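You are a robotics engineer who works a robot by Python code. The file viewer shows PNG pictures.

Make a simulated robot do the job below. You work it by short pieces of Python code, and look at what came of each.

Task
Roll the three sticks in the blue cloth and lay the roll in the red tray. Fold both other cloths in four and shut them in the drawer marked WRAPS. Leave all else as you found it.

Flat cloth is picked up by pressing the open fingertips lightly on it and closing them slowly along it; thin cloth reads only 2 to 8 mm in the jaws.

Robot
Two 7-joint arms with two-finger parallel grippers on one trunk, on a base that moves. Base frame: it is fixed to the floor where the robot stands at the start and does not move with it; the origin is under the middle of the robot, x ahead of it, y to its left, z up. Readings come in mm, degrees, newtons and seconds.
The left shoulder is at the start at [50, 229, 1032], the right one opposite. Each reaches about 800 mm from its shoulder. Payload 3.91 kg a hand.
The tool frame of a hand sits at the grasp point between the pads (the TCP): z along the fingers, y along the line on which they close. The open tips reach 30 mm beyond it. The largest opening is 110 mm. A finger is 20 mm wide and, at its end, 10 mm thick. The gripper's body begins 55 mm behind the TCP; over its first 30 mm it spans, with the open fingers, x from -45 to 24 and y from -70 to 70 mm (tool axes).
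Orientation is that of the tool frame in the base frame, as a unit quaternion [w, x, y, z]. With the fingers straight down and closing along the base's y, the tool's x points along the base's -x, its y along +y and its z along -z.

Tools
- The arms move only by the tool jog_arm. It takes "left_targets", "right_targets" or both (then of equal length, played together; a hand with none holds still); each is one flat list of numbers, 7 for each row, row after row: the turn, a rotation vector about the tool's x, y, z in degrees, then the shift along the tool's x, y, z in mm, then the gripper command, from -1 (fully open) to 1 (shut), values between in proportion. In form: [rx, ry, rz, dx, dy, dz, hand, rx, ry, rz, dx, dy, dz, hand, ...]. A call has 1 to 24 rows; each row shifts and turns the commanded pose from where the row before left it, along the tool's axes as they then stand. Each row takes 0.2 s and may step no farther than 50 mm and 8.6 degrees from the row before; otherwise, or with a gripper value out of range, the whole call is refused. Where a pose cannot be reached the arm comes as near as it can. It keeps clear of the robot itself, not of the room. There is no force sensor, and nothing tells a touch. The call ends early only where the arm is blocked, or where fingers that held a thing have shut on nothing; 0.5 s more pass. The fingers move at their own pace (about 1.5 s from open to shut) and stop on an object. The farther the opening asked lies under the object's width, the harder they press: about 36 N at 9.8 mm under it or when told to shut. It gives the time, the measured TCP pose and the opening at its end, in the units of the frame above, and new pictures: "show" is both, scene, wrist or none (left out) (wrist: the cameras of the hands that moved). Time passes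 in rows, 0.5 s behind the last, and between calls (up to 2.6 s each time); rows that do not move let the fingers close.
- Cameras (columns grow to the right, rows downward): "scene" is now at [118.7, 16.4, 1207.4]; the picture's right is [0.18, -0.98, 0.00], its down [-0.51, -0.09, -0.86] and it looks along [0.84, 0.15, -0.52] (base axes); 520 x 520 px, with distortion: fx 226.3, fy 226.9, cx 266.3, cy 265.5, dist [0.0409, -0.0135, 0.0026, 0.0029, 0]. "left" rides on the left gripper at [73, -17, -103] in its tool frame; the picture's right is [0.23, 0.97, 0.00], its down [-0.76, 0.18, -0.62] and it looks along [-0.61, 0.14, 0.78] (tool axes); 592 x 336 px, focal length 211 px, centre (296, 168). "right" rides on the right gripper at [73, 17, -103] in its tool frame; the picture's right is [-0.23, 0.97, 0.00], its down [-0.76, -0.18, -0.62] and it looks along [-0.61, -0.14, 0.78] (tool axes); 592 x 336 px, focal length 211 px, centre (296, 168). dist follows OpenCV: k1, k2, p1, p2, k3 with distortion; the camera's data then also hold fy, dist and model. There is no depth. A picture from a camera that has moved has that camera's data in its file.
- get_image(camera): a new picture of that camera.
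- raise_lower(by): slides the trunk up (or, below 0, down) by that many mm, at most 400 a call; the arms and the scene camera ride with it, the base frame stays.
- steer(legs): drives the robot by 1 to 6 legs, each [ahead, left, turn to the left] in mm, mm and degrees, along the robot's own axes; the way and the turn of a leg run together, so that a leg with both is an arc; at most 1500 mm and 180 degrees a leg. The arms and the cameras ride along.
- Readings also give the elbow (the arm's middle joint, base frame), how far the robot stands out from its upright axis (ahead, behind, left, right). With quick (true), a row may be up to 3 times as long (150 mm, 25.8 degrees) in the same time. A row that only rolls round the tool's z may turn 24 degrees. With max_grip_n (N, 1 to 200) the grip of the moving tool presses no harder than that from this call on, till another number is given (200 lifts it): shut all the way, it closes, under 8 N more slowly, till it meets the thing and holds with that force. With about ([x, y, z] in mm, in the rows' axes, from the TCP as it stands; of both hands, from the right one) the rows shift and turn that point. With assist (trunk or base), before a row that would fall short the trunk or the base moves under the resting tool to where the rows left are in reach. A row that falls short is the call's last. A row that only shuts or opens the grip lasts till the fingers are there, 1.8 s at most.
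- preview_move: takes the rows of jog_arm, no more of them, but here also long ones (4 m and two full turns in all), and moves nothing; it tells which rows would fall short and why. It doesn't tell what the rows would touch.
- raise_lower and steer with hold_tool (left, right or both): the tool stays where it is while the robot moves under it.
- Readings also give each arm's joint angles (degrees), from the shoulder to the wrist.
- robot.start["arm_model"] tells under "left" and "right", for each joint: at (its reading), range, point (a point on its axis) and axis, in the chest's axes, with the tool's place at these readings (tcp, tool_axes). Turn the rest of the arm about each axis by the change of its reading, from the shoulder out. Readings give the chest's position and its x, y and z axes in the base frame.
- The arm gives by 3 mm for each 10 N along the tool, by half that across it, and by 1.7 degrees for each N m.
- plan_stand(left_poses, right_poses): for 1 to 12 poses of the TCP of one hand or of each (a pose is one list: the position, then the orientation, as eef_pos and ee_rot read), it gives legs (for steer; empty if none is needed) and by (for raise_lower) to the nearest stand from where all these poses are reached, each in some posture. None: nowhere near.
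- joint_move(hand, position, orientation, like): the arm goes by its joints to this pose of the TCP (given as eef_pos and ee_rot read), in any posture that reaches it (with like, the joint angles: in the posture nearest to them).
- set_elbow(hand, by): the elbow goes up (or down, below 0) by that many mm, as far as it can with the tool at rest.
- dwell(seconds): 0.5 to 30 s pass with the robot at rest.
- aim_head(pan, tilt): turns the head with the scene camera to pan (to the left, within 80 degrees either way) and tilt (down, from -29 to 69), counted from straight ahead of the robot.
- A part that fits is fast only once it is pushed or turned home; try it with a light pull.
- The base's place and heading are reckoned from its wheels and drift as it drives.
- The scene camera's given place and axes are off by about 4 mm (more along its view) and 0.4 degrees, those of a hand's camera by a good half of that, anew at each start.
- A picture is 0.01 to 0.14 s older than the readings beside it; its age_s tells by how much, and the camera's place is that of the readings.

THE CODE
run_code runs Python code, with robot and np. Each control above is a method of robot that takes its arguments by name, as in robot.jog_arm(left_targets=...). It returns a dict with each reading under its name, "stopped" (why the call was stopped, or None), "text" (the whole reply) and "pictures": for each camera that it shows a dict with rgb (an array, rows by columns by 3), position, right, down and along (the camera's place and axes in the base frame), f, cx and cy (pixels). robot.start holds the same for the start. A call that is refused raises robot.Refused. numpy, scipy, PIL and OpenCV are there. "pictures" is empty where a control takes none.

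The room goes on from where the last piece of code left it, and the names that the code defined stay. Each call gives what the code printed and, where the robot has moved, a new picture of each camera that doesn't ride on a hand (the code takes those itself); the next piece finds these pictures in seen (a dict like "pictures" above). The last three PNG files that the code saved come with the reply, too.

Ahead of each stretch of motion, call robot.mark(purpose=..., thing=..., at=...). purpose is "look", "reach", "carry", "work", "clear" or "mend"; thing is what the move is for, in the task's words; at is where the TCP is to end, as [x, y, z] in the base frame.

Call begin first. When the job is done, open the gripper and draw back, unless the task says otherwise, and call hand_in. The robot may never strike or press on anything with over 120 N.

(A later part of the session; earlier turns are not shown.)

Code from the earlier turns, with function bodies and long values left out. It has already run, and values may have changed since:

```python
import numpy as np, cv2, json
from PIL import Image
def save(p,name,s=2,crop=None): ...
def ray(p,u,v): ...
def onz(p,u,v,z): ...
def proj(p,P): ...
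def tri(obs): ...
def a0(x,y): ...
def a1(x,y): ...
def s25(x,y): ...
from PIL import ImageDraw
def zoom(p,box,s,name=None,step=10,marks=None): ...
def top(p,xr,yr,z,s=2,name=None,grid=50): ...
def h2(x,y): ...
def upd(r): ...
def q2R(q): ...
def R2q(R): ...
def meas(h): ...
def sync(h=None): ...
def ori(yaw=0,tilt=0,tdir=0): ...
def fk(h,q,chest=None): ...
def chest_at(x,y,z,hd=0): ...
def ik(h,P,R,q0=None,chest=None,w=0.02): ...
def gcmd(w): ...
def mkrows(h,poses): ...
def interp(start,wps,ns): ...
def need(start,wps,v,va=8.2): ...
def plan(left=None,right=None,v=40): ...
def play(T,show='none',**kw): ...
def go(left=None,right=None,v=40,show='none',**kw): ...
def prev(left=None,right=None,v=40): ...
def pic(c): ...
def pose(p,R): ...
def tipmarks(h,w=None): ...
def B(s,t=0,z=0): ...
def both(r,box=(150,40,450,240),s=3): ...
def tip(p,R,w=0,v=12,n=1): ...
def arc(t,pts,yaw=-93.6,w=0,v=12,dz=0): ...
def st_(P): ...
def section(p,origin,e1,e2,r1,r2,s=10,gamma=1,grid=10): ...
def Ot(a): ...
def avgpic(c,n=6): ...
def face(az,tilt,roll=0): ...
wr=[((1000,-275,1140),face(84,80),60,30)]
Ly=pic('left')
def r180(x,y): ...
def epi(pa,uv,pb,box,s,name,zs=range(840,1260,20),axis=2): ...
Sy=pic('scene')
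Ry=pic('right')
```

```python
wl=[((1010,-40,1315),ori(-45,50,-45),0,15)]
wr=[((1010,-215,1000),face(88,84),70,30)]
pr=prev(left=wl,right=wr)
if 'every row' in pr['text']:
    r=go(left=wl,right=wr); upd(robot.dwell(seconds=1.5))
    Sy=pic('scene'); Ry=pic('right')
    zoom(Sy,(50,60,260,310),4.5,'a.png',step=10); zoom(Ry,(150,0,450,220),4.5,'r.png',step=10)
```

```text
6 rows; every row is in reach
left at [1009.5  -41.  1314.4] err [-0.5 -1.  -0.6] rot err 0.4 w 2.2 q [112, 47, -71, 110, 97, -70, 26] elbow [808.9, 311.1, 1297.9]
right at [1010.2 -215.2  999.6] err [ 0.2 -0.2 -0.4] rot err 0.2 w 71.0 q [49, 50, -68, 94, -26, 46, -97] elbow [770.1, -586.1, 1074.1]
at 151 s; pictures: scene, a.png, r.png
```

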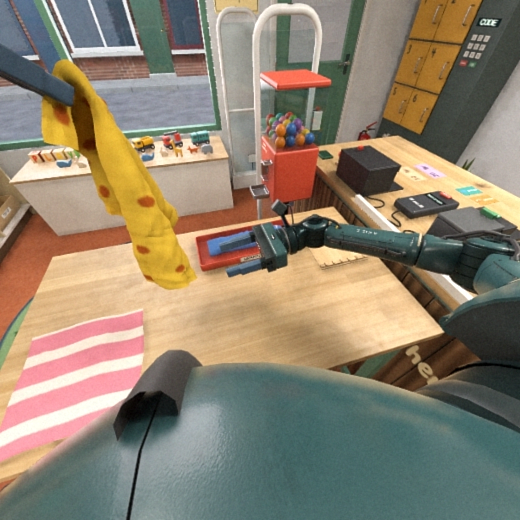

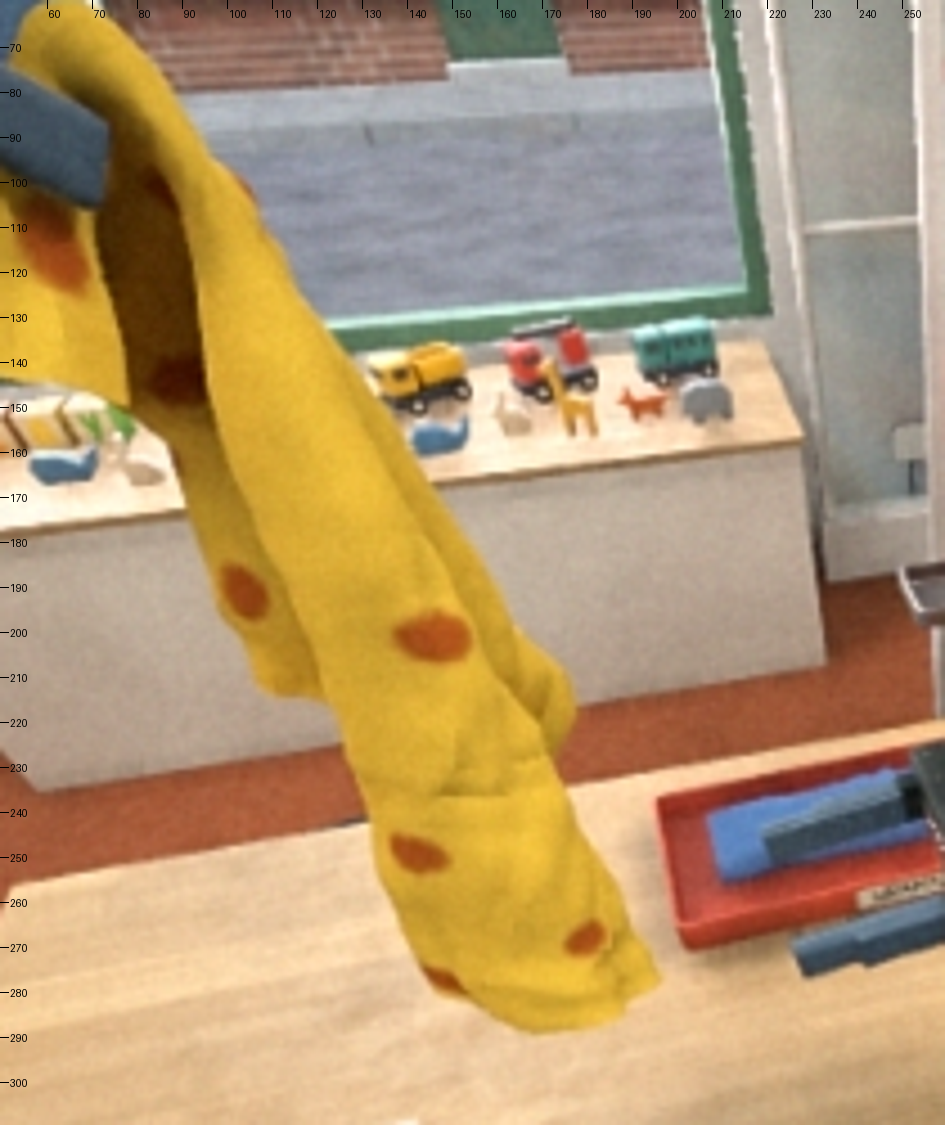

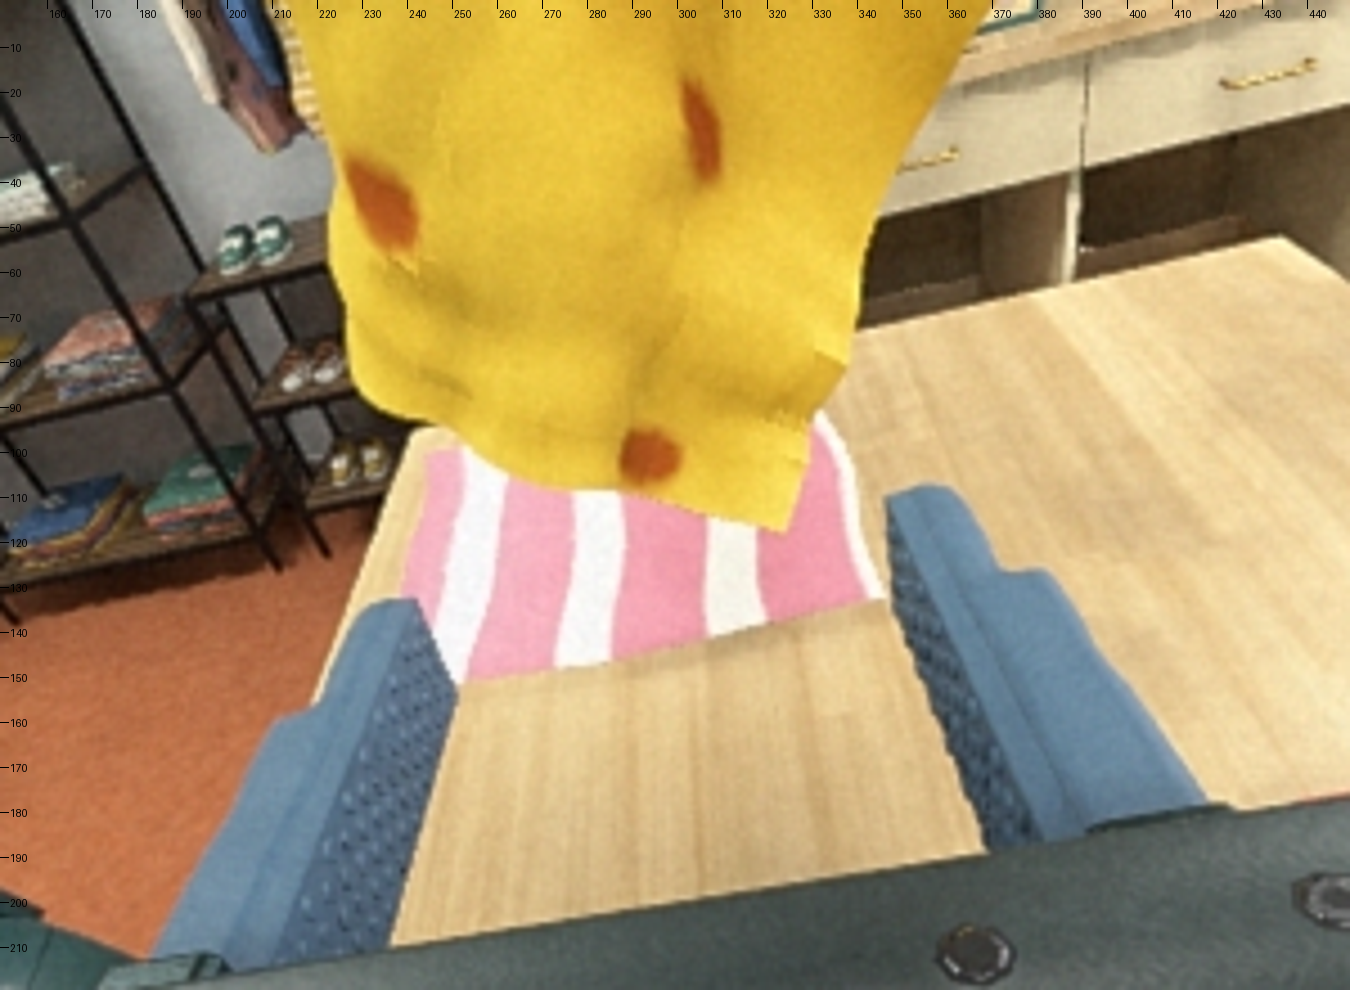

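```python
Ry2=Ry
o0=dict(position=None)
Ra=dict(Ry2)
# earlier view: right hand at (999.9,-274.7,1140.1), face(84,80)
def camat(h,p,R):
    off={'left':[73,-17,-103],'right':[73,17,-103]}[h]; pm,Rm=meas(h); cur=pic(h)
    out=dict(cur); M=R*Rm.inv()
    out['position']=np.array(p)+M.apply(cur['position']-pm)
    for k in('right','down','along'): out[k]=M.apply(cur[k])
    return out
Ra=camat('right',np.array([999.9,-274.7,1140.1])+[1.5,-1.3,62],face(84,80))
for n,a,b in [('corner',(326,179),(324,118)),('dot',(310,172.5),(293.5,101)),('dot2',(283,154.5),(234.5,45)),('dot3',(318,144.5),(305,28)),('notch',(334,162),(337,81))]:
    print(n,tri([(Ra,*a),(Ry2,*b)]))
print(tri([(Sy,179.5,268),(Ry2,234.5,45)]))
epi(Ry2,[(324,118),(270,107),(293.5,101)],Sy,(120,220,240,320),9,'a.png',zs=range(880,1040,10))
```

```text
corner (array([1035. , -103.6,  953.1]), [array([ 1.6, -0.4]), array([-2.8,  0.6])])
dot (array([1006.8,  -96.8,  977.9]), [array([ 1.2, -0.5]), array([-2.3,  0.9])])
dot2 (array([ 969.2,  -96.2, 1042.5]), [array([ 0.9, -0.5]), array([-1.9,  1. ])])
dot3 (array([1032.8,  -92.6, 1039.6]), [array([ 1.2, -0.3]), array([-2.4,  0.8])])
notch (array([1055.6,  -95.5,  987.4]), [array([ 1. , -0.2]), array([-2. ,  0.4])])
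(array([ 972.8, -104.4, 1044.1]), [array([-0.1, -0.2]), array([-0.2,  0.4])])
at 151 s; pictures: a.png
```

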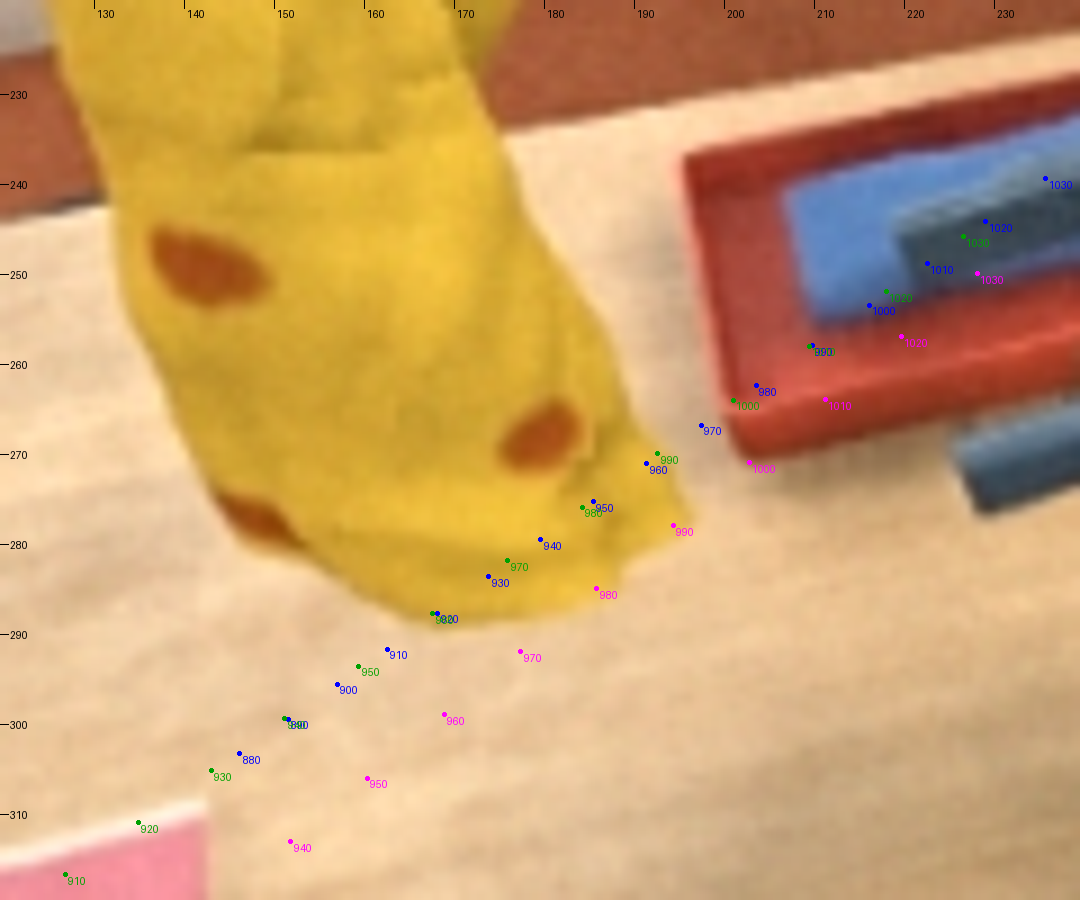

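```python
Og=face(8,102)
wr=[tip((985,-165,975),face(50,94),60,25),tip((985,-113,953),Og,54,25)]
print(ik('right',*tip((1052,-105,968),Og)[:2]))
pr=prev(right=wr+[tip((1052,-105,968),Og,54,25)])
if 'every row' in pr['text']:
    r=go(right=wr,show='both'); Sy=r['pictures']['scene']; Ry3=r['pictures']['right']
    zoom(Sy,(90,180,290,380),5,'a.png',step=10); zoom(Ry3,(150,0,450,220),4.5,'r.png',step=10,marks=[(1036,-106,955)])
```

```text
(array([ 15. ,   9.7, -61.2,  96.6, -83.2, -53.4, -87.7]), np.float64(0.02202426088747932), array([ 691.1, -396.5,  913.6]))
14 rows; every row is in reach
right at [ 956.1 -117.6  947. ] err [ 0.2 -0.5  0.2] rot err 0.1 w 53.0 q [4, 12, -62, 104, -92, -55, -87] elbow [635.1, -411.0, 903.0]
at 156 s; pictures: scene, a.png, r.png
```

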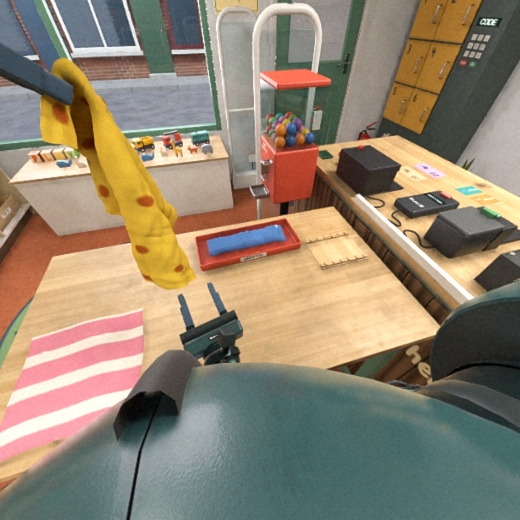

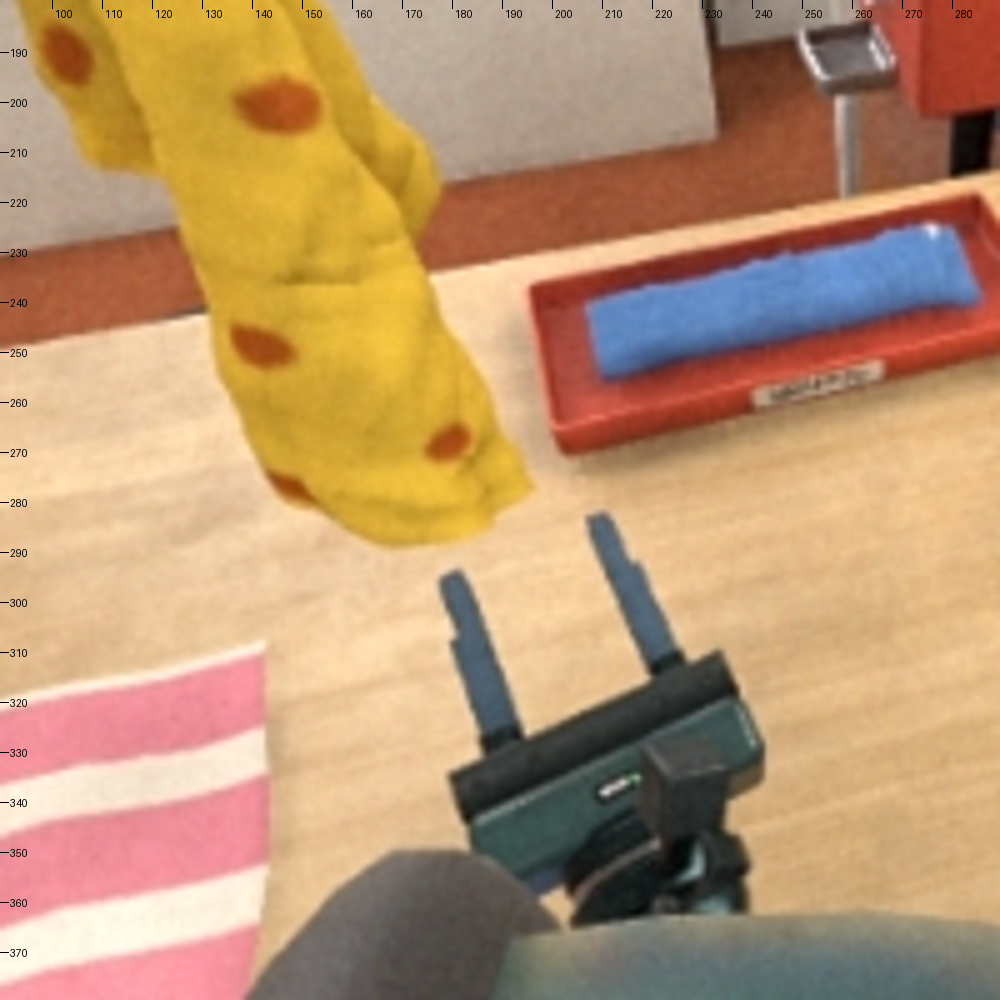

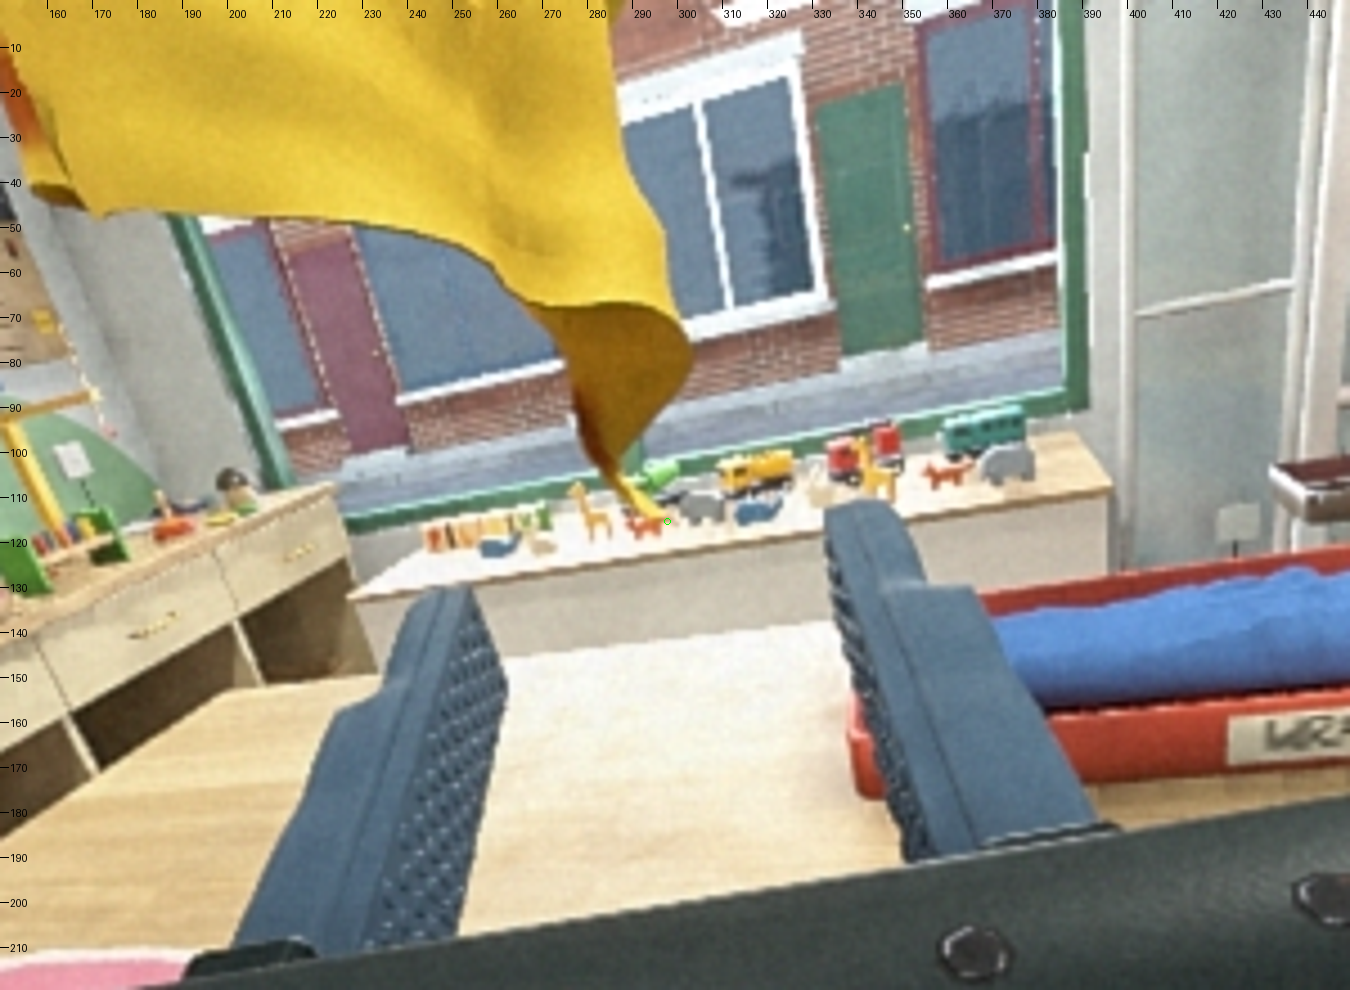

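```python
print(tri([(Ry3,296.5,114.5),(Ry2,324,118)]))
r=go(right=[tip((1052,-101,967),Og,50,18)],show='wrist'); zoom(r['pictures']['right'],(150,0,450,220),3.5,'r0.png',step=20)
r=go(right=[(None,None,0)],show='both',max_grip_n=200); zoom(r['pictures']['right'],(150,0,450,220),3.5,'r.png',step=20)
```

```text
(array([1038.1, -104.9,  954.9]), [array([0.6, 0.7]), array([-0.1, -0.8])])
right at [1023.2 -105.4  961. ] err [ 0.3 -0.3  0.2] rot err 0.2 w 49.9 q [12, 8, -58, 96, -86, -50, -88] elbow [678.0, -385.2, 908.2]
right at [1023.2 -105.3  961.1] err [ 0.3 -0.2  0.3] rot err 0.2 w 1.9 q [12, 7, -58, 96, -86, -50, -88] elbow [678.0, -385.2, 908.2]
at 158 s; pictures: scene, r0.png, r.png
```

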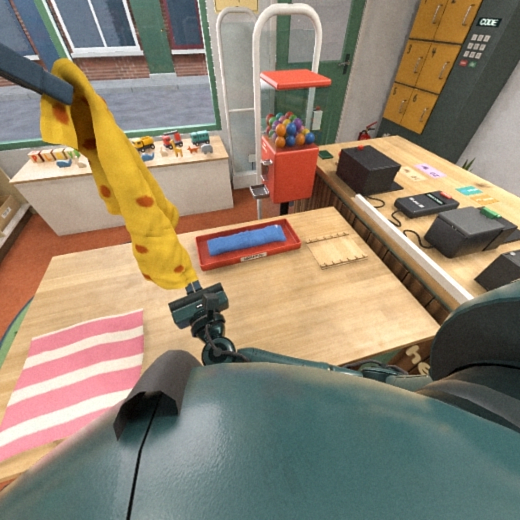

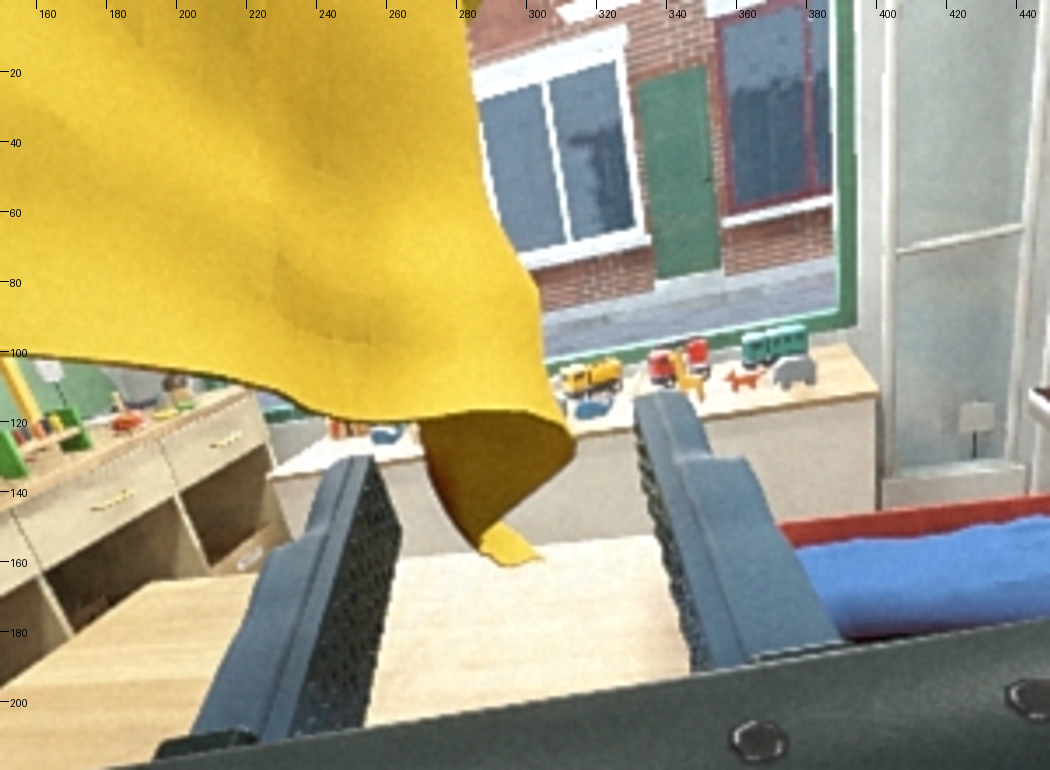

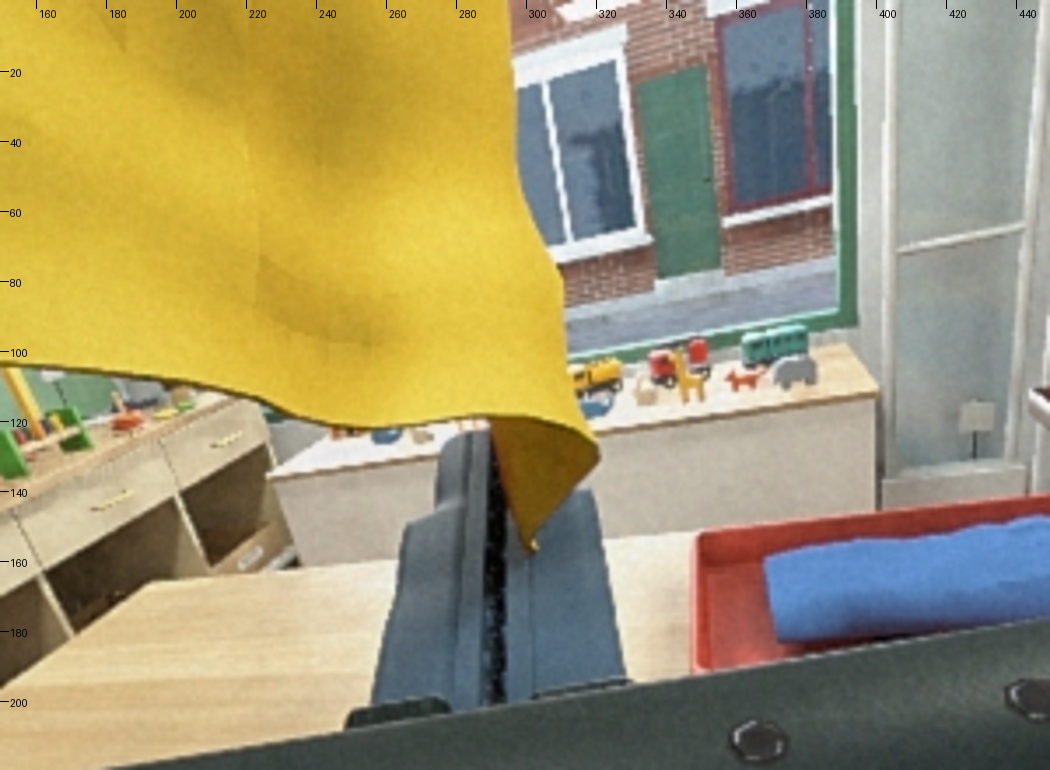

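```python
robot.mark(purpose="work",thing="yellow cloth: hang it from the true corner",at=[1015,-175,1285])
wr=[tip((1035,-170,1030),face(48,96),0,30),tip((1022,-215,1140),face(84,78),0,30),tip((1020,-165,1262),face(84,38),0,30)]
wl=[tip((1024,-10,1270),ori(-45,50,-45),0,30),tip((1022,60,1215),ori(-50,50,-50),0,30),tip((1020,105,1160),ori(-55,50,-55),0,30)]
pr=prev(left=wl,right=wr)
if 'every row' in pr['text']:
    r=go(left=wl,right=wr,show='both'); Sy=r['pictures']['scene']
    zoom(Sy,(0,60,260,340),4,'a.png',step=20)
```

```text
16 rows; every row is in reach
left at [1006.3  123.  1178.9] err [-0.5 -0.8 -0.4] rot err 0.2 w 2.2 q [89, 79, -71, 114, 114, -59, -21] elbow [679.9, 396.9, 1213.8]
right at [1018.6 -183.2 1286. ] err [0.5 0.2 0.4] rot err 0.6 w 1.9 q [108, 34, -74, 88, -60, 82, -22] elbow [855.1, -518.9, 1297.0]
at 162 s; pictures: scene, a.png
```

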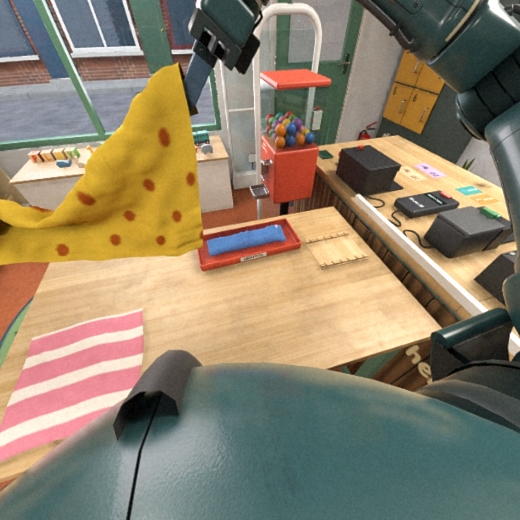

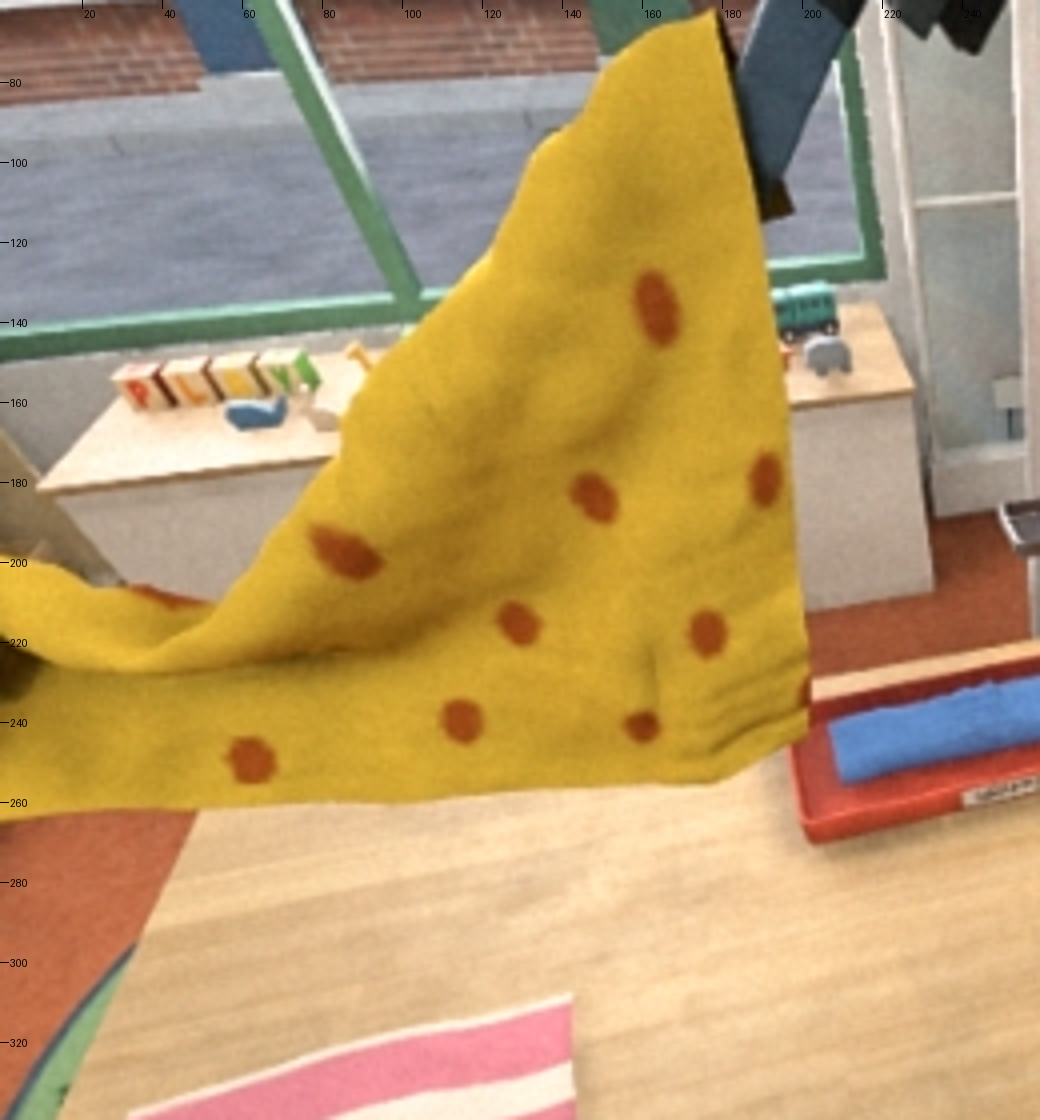

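```python
robot.mark(purpose="reach",thing="neighbouring corner of the yellow cloth",at=[990,60,1060])
go(left=[(None,None,50)])
wl=[((985,140,1150),ori(-65,58,-65),60,25),((990,75,1050),ori(-80,70,-80),60,25)]
pr=prev(left=wl)
if 'every row' in pr['text']:
    r=go(left=wl); upd(robot.aim_head(pan=2,tilt=44)); upd(robot.dwell(seconds=1.5))
    Sy=pic('scene'); Ly=pic('left')
    zoom(Sy,(130,80,370,360),4,'a.png',step=20); Image.fromarray(Ly['rgb']).rotate(180).resize((1480,840),Image.BICUBIC).save('l.png')
```

```text
left at [1006.3  122.5 1179.2] err [-0.5 -1.3 -0.1] rot err 0.1 w 50.2 q [90, 79, -71, 114, 114, -59, -21] elbow [681.1, 397.0, 1214.1]
7 rows; every row is in reach
left at [ 988.6   73.9 1049.1] err [-1.4 -1.1 -0.9] rot err 0.2 w 60.5 q [68, 75, -81, 106, 153, -47, -86] elbow [698.1, 390.0, 1172.0]
at 168 s; pictures: scene, a.png, l.png
```

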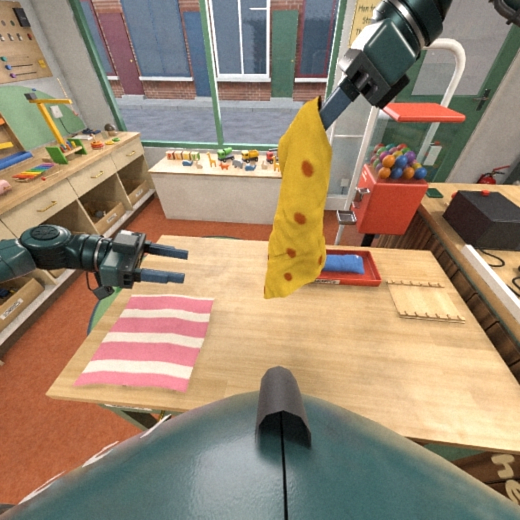

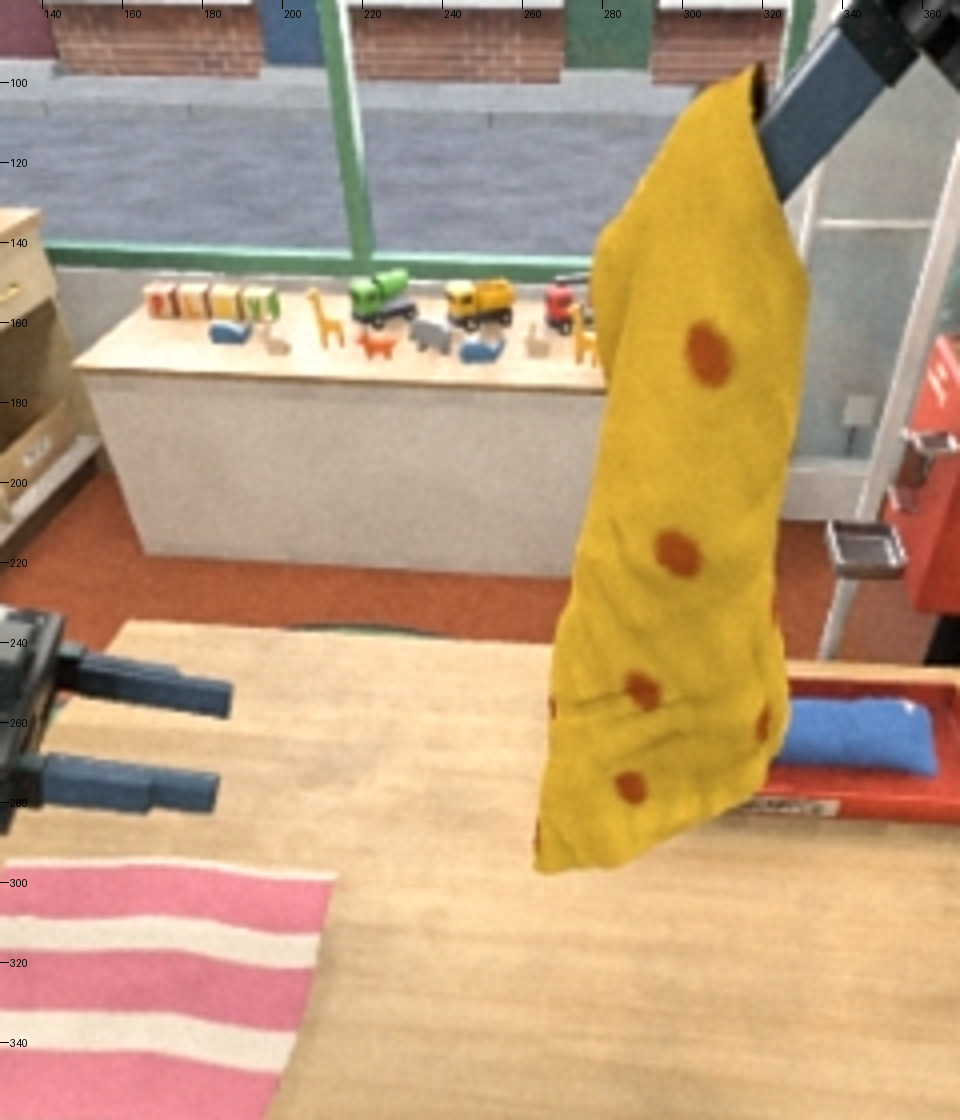

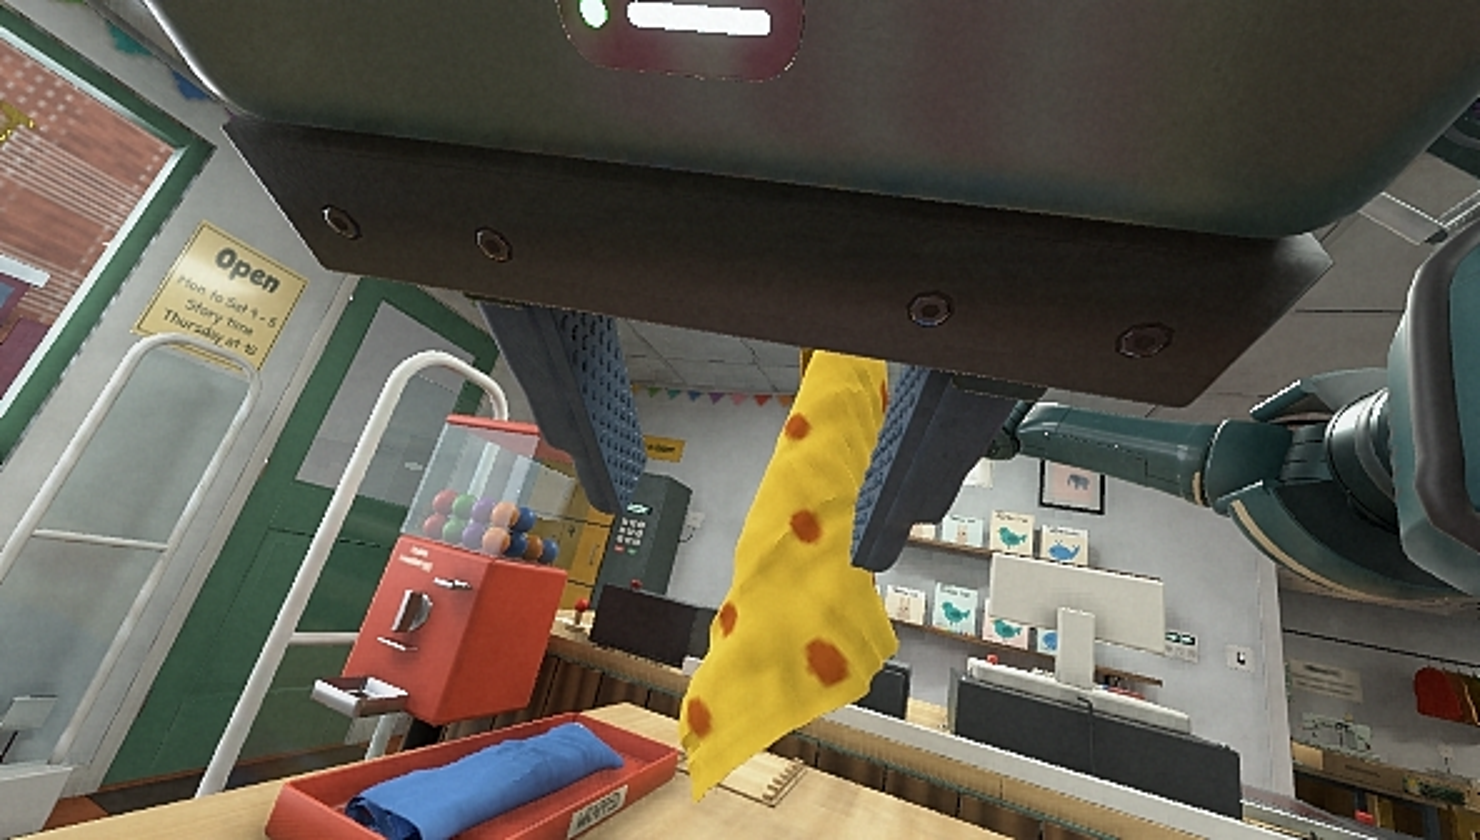

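```python
robot.mark(purpose="work",thing="yellow cloth: turn its side corner toward the left hand",at=[1015,-175,1290])
wr=[tip((1020,-165,1266),face(84,30,60),0,30),tip((1020,-165,1270),face(84,26,120),0,30)]
pr=prev(right=wr)
if 'every row' in pr['text']:
    r=go(right=wr); upd(robot.dwell(seconds=2))
    Sy=pic('scene'); Ly=pic('left')
    zoom(Sy,(190,80,430,360),4,'a.png',step=20); zoom(Ly,(150,0,450,210),4.5,'l.png',step=10)
```

```text
16 rows; every row is in reach
right at [1019.5 -178.3 1296.8] err [ 0.9 -0.2 -0.2] rot err 0.3 w 1.9 q [125, 27, -94, 80, -49, 84, 93] elbow [836.1, -487.1, 1371.1]
at 175 s; pictures: scene, a.png, l.png
```

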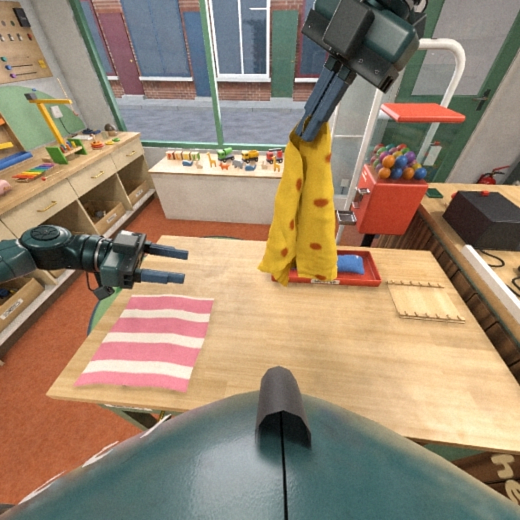

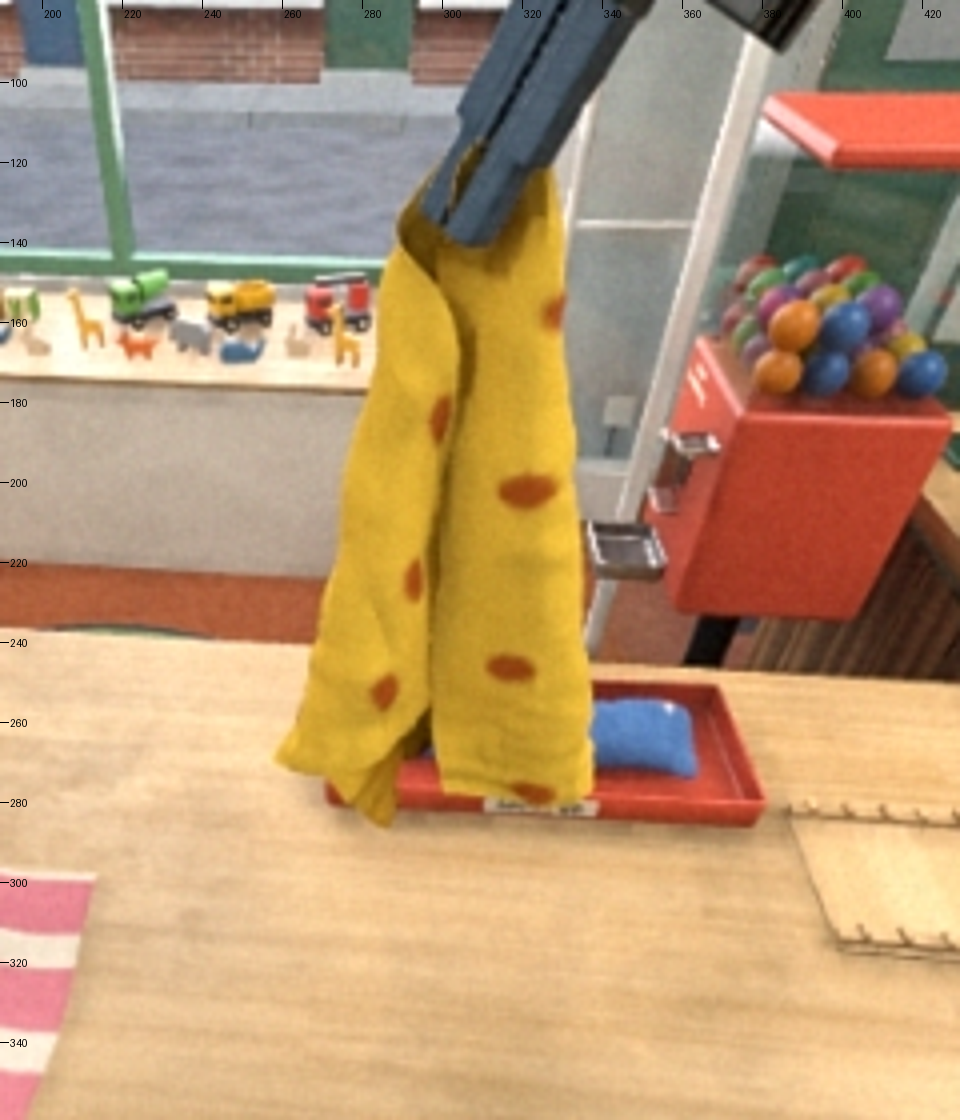

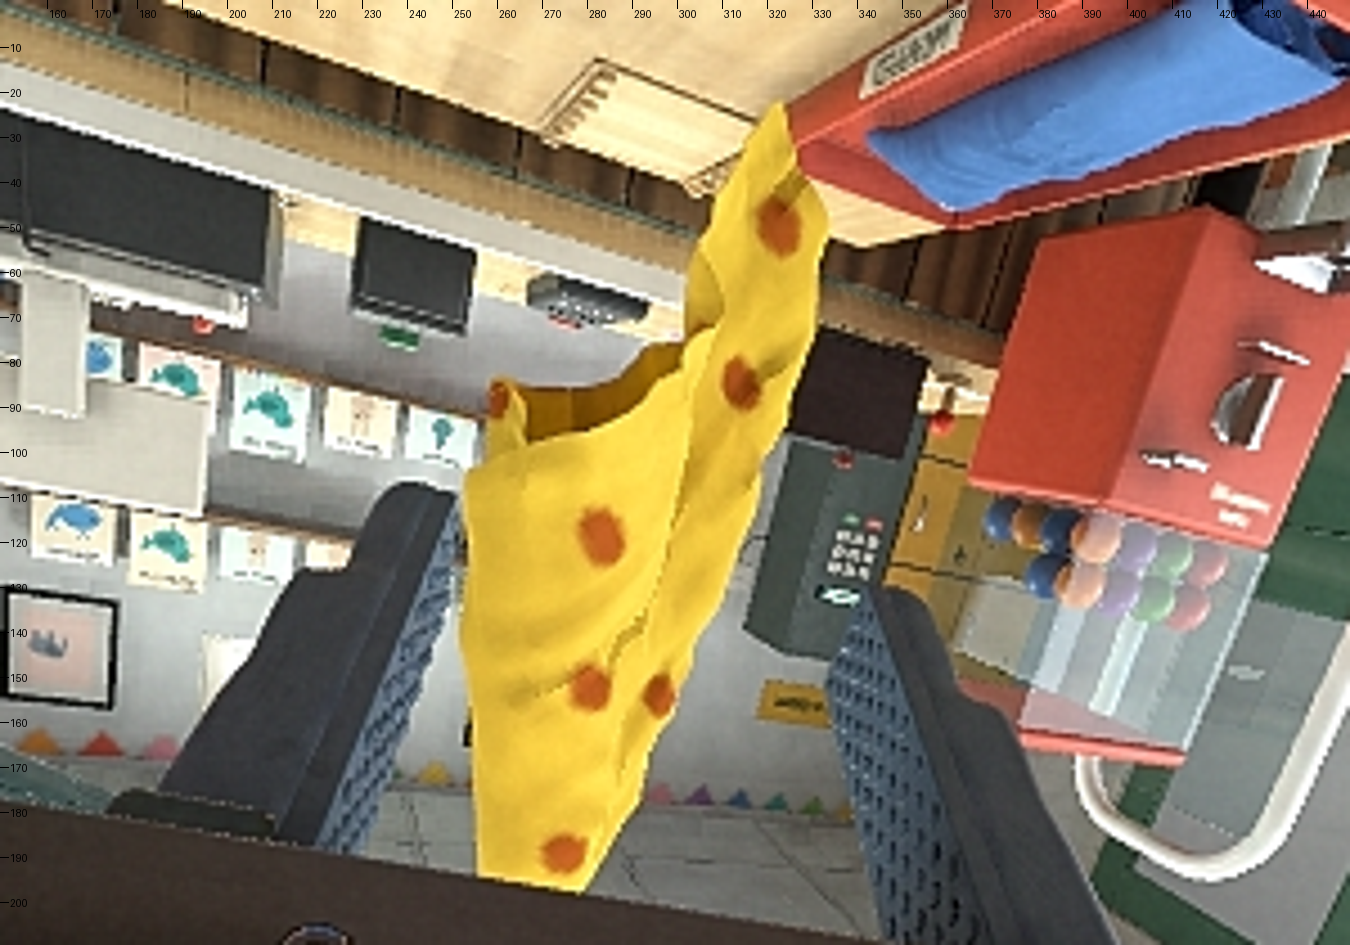

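```python
Sy=avgpic('scene',3); Ly=avgpic('left',3)
print('corner',tri([(Sy,258.5,269.5),(Ly,308,72)]))
print('A',tri([(Sy,286,286),(Ly,322.5,22.5)]))
print('dot',tri([(Sy,285,252),(Ly,283,118.5)]),tri([(Sy,292.5,224),(Ly,280.5,152)]))
epi(Ly,[(308,72),(301,81),(303,90),(253,104),(275,95)],Sy,(240,200,350,300),9,'a.png',zs=range(-220,-60,20),axis=1)
zoom(Ly,(240,10,345,170),7,'l.png')
```

```text
corner (array([1037.5,  -98.4,  983.9]), [array([0.2, 2.3]), array([2.1, 3.8])])
A (array([1062.3, -168.2,  901.6]), [array([-0. ,  1.4]), array([1.3, 2.4])])
dot (array([1027.3, -156.6, 1052.4]), [array([0.2, 1.1]), array([0.7, 1.3])]) (array([1037.9, -168.5, 1113.7]), [array([0.6, 1.8]), array([0.9, 1.8])])
at 178 s; pictures: a.png, l.png
```

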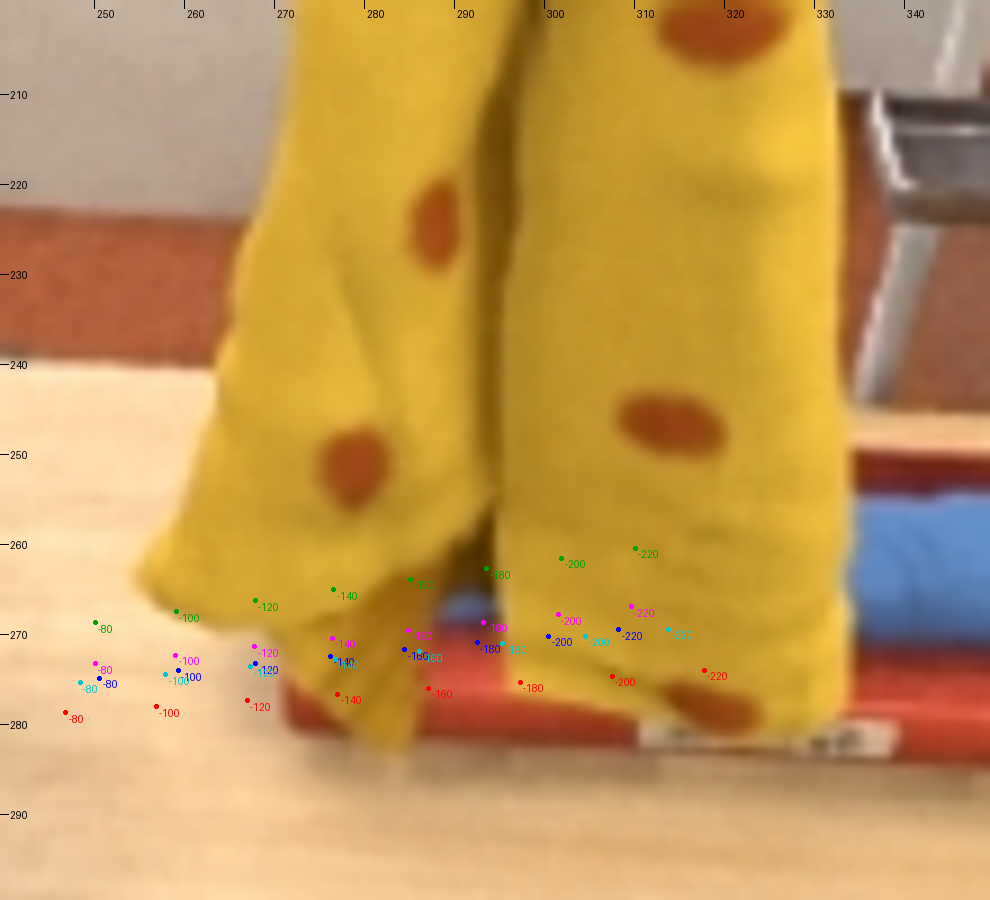

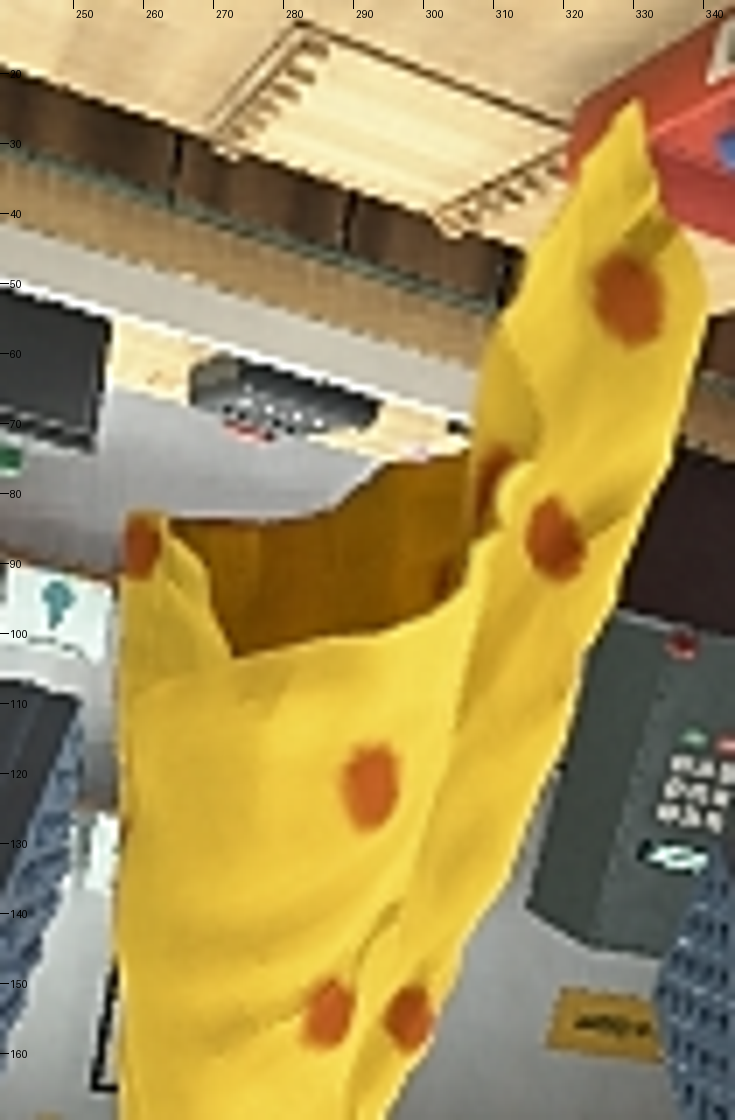

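```python
Sy=avgpic('scene',3); Ly=avgpic('left',3); Ry=pic('right')
def gam(p,g): q=dict(p); q['rgb']=(255*(p['rgb']/255.)**g).astype(np.uint8); return q
def chan(p):
    q=dict(p); x=p['rgb'][...,0].astype(float)*.5+p['rgb'][...,1]*.5; x=np.clip((x-110)*2.1,0,255).astype(np.uint8); q['rgb']=np.dstack([x]*3); return q
zoom(chan(Sy),(240,100,360,300),6,'a.png'); zoom(chan(Ly),(240,10,345,200),6.5,'l.png'); zoom(Ry,(150,0,450,210),4,'r.png',step=20)
```

```text
at 178 s; pictures: a.png, l.png, r.png
```

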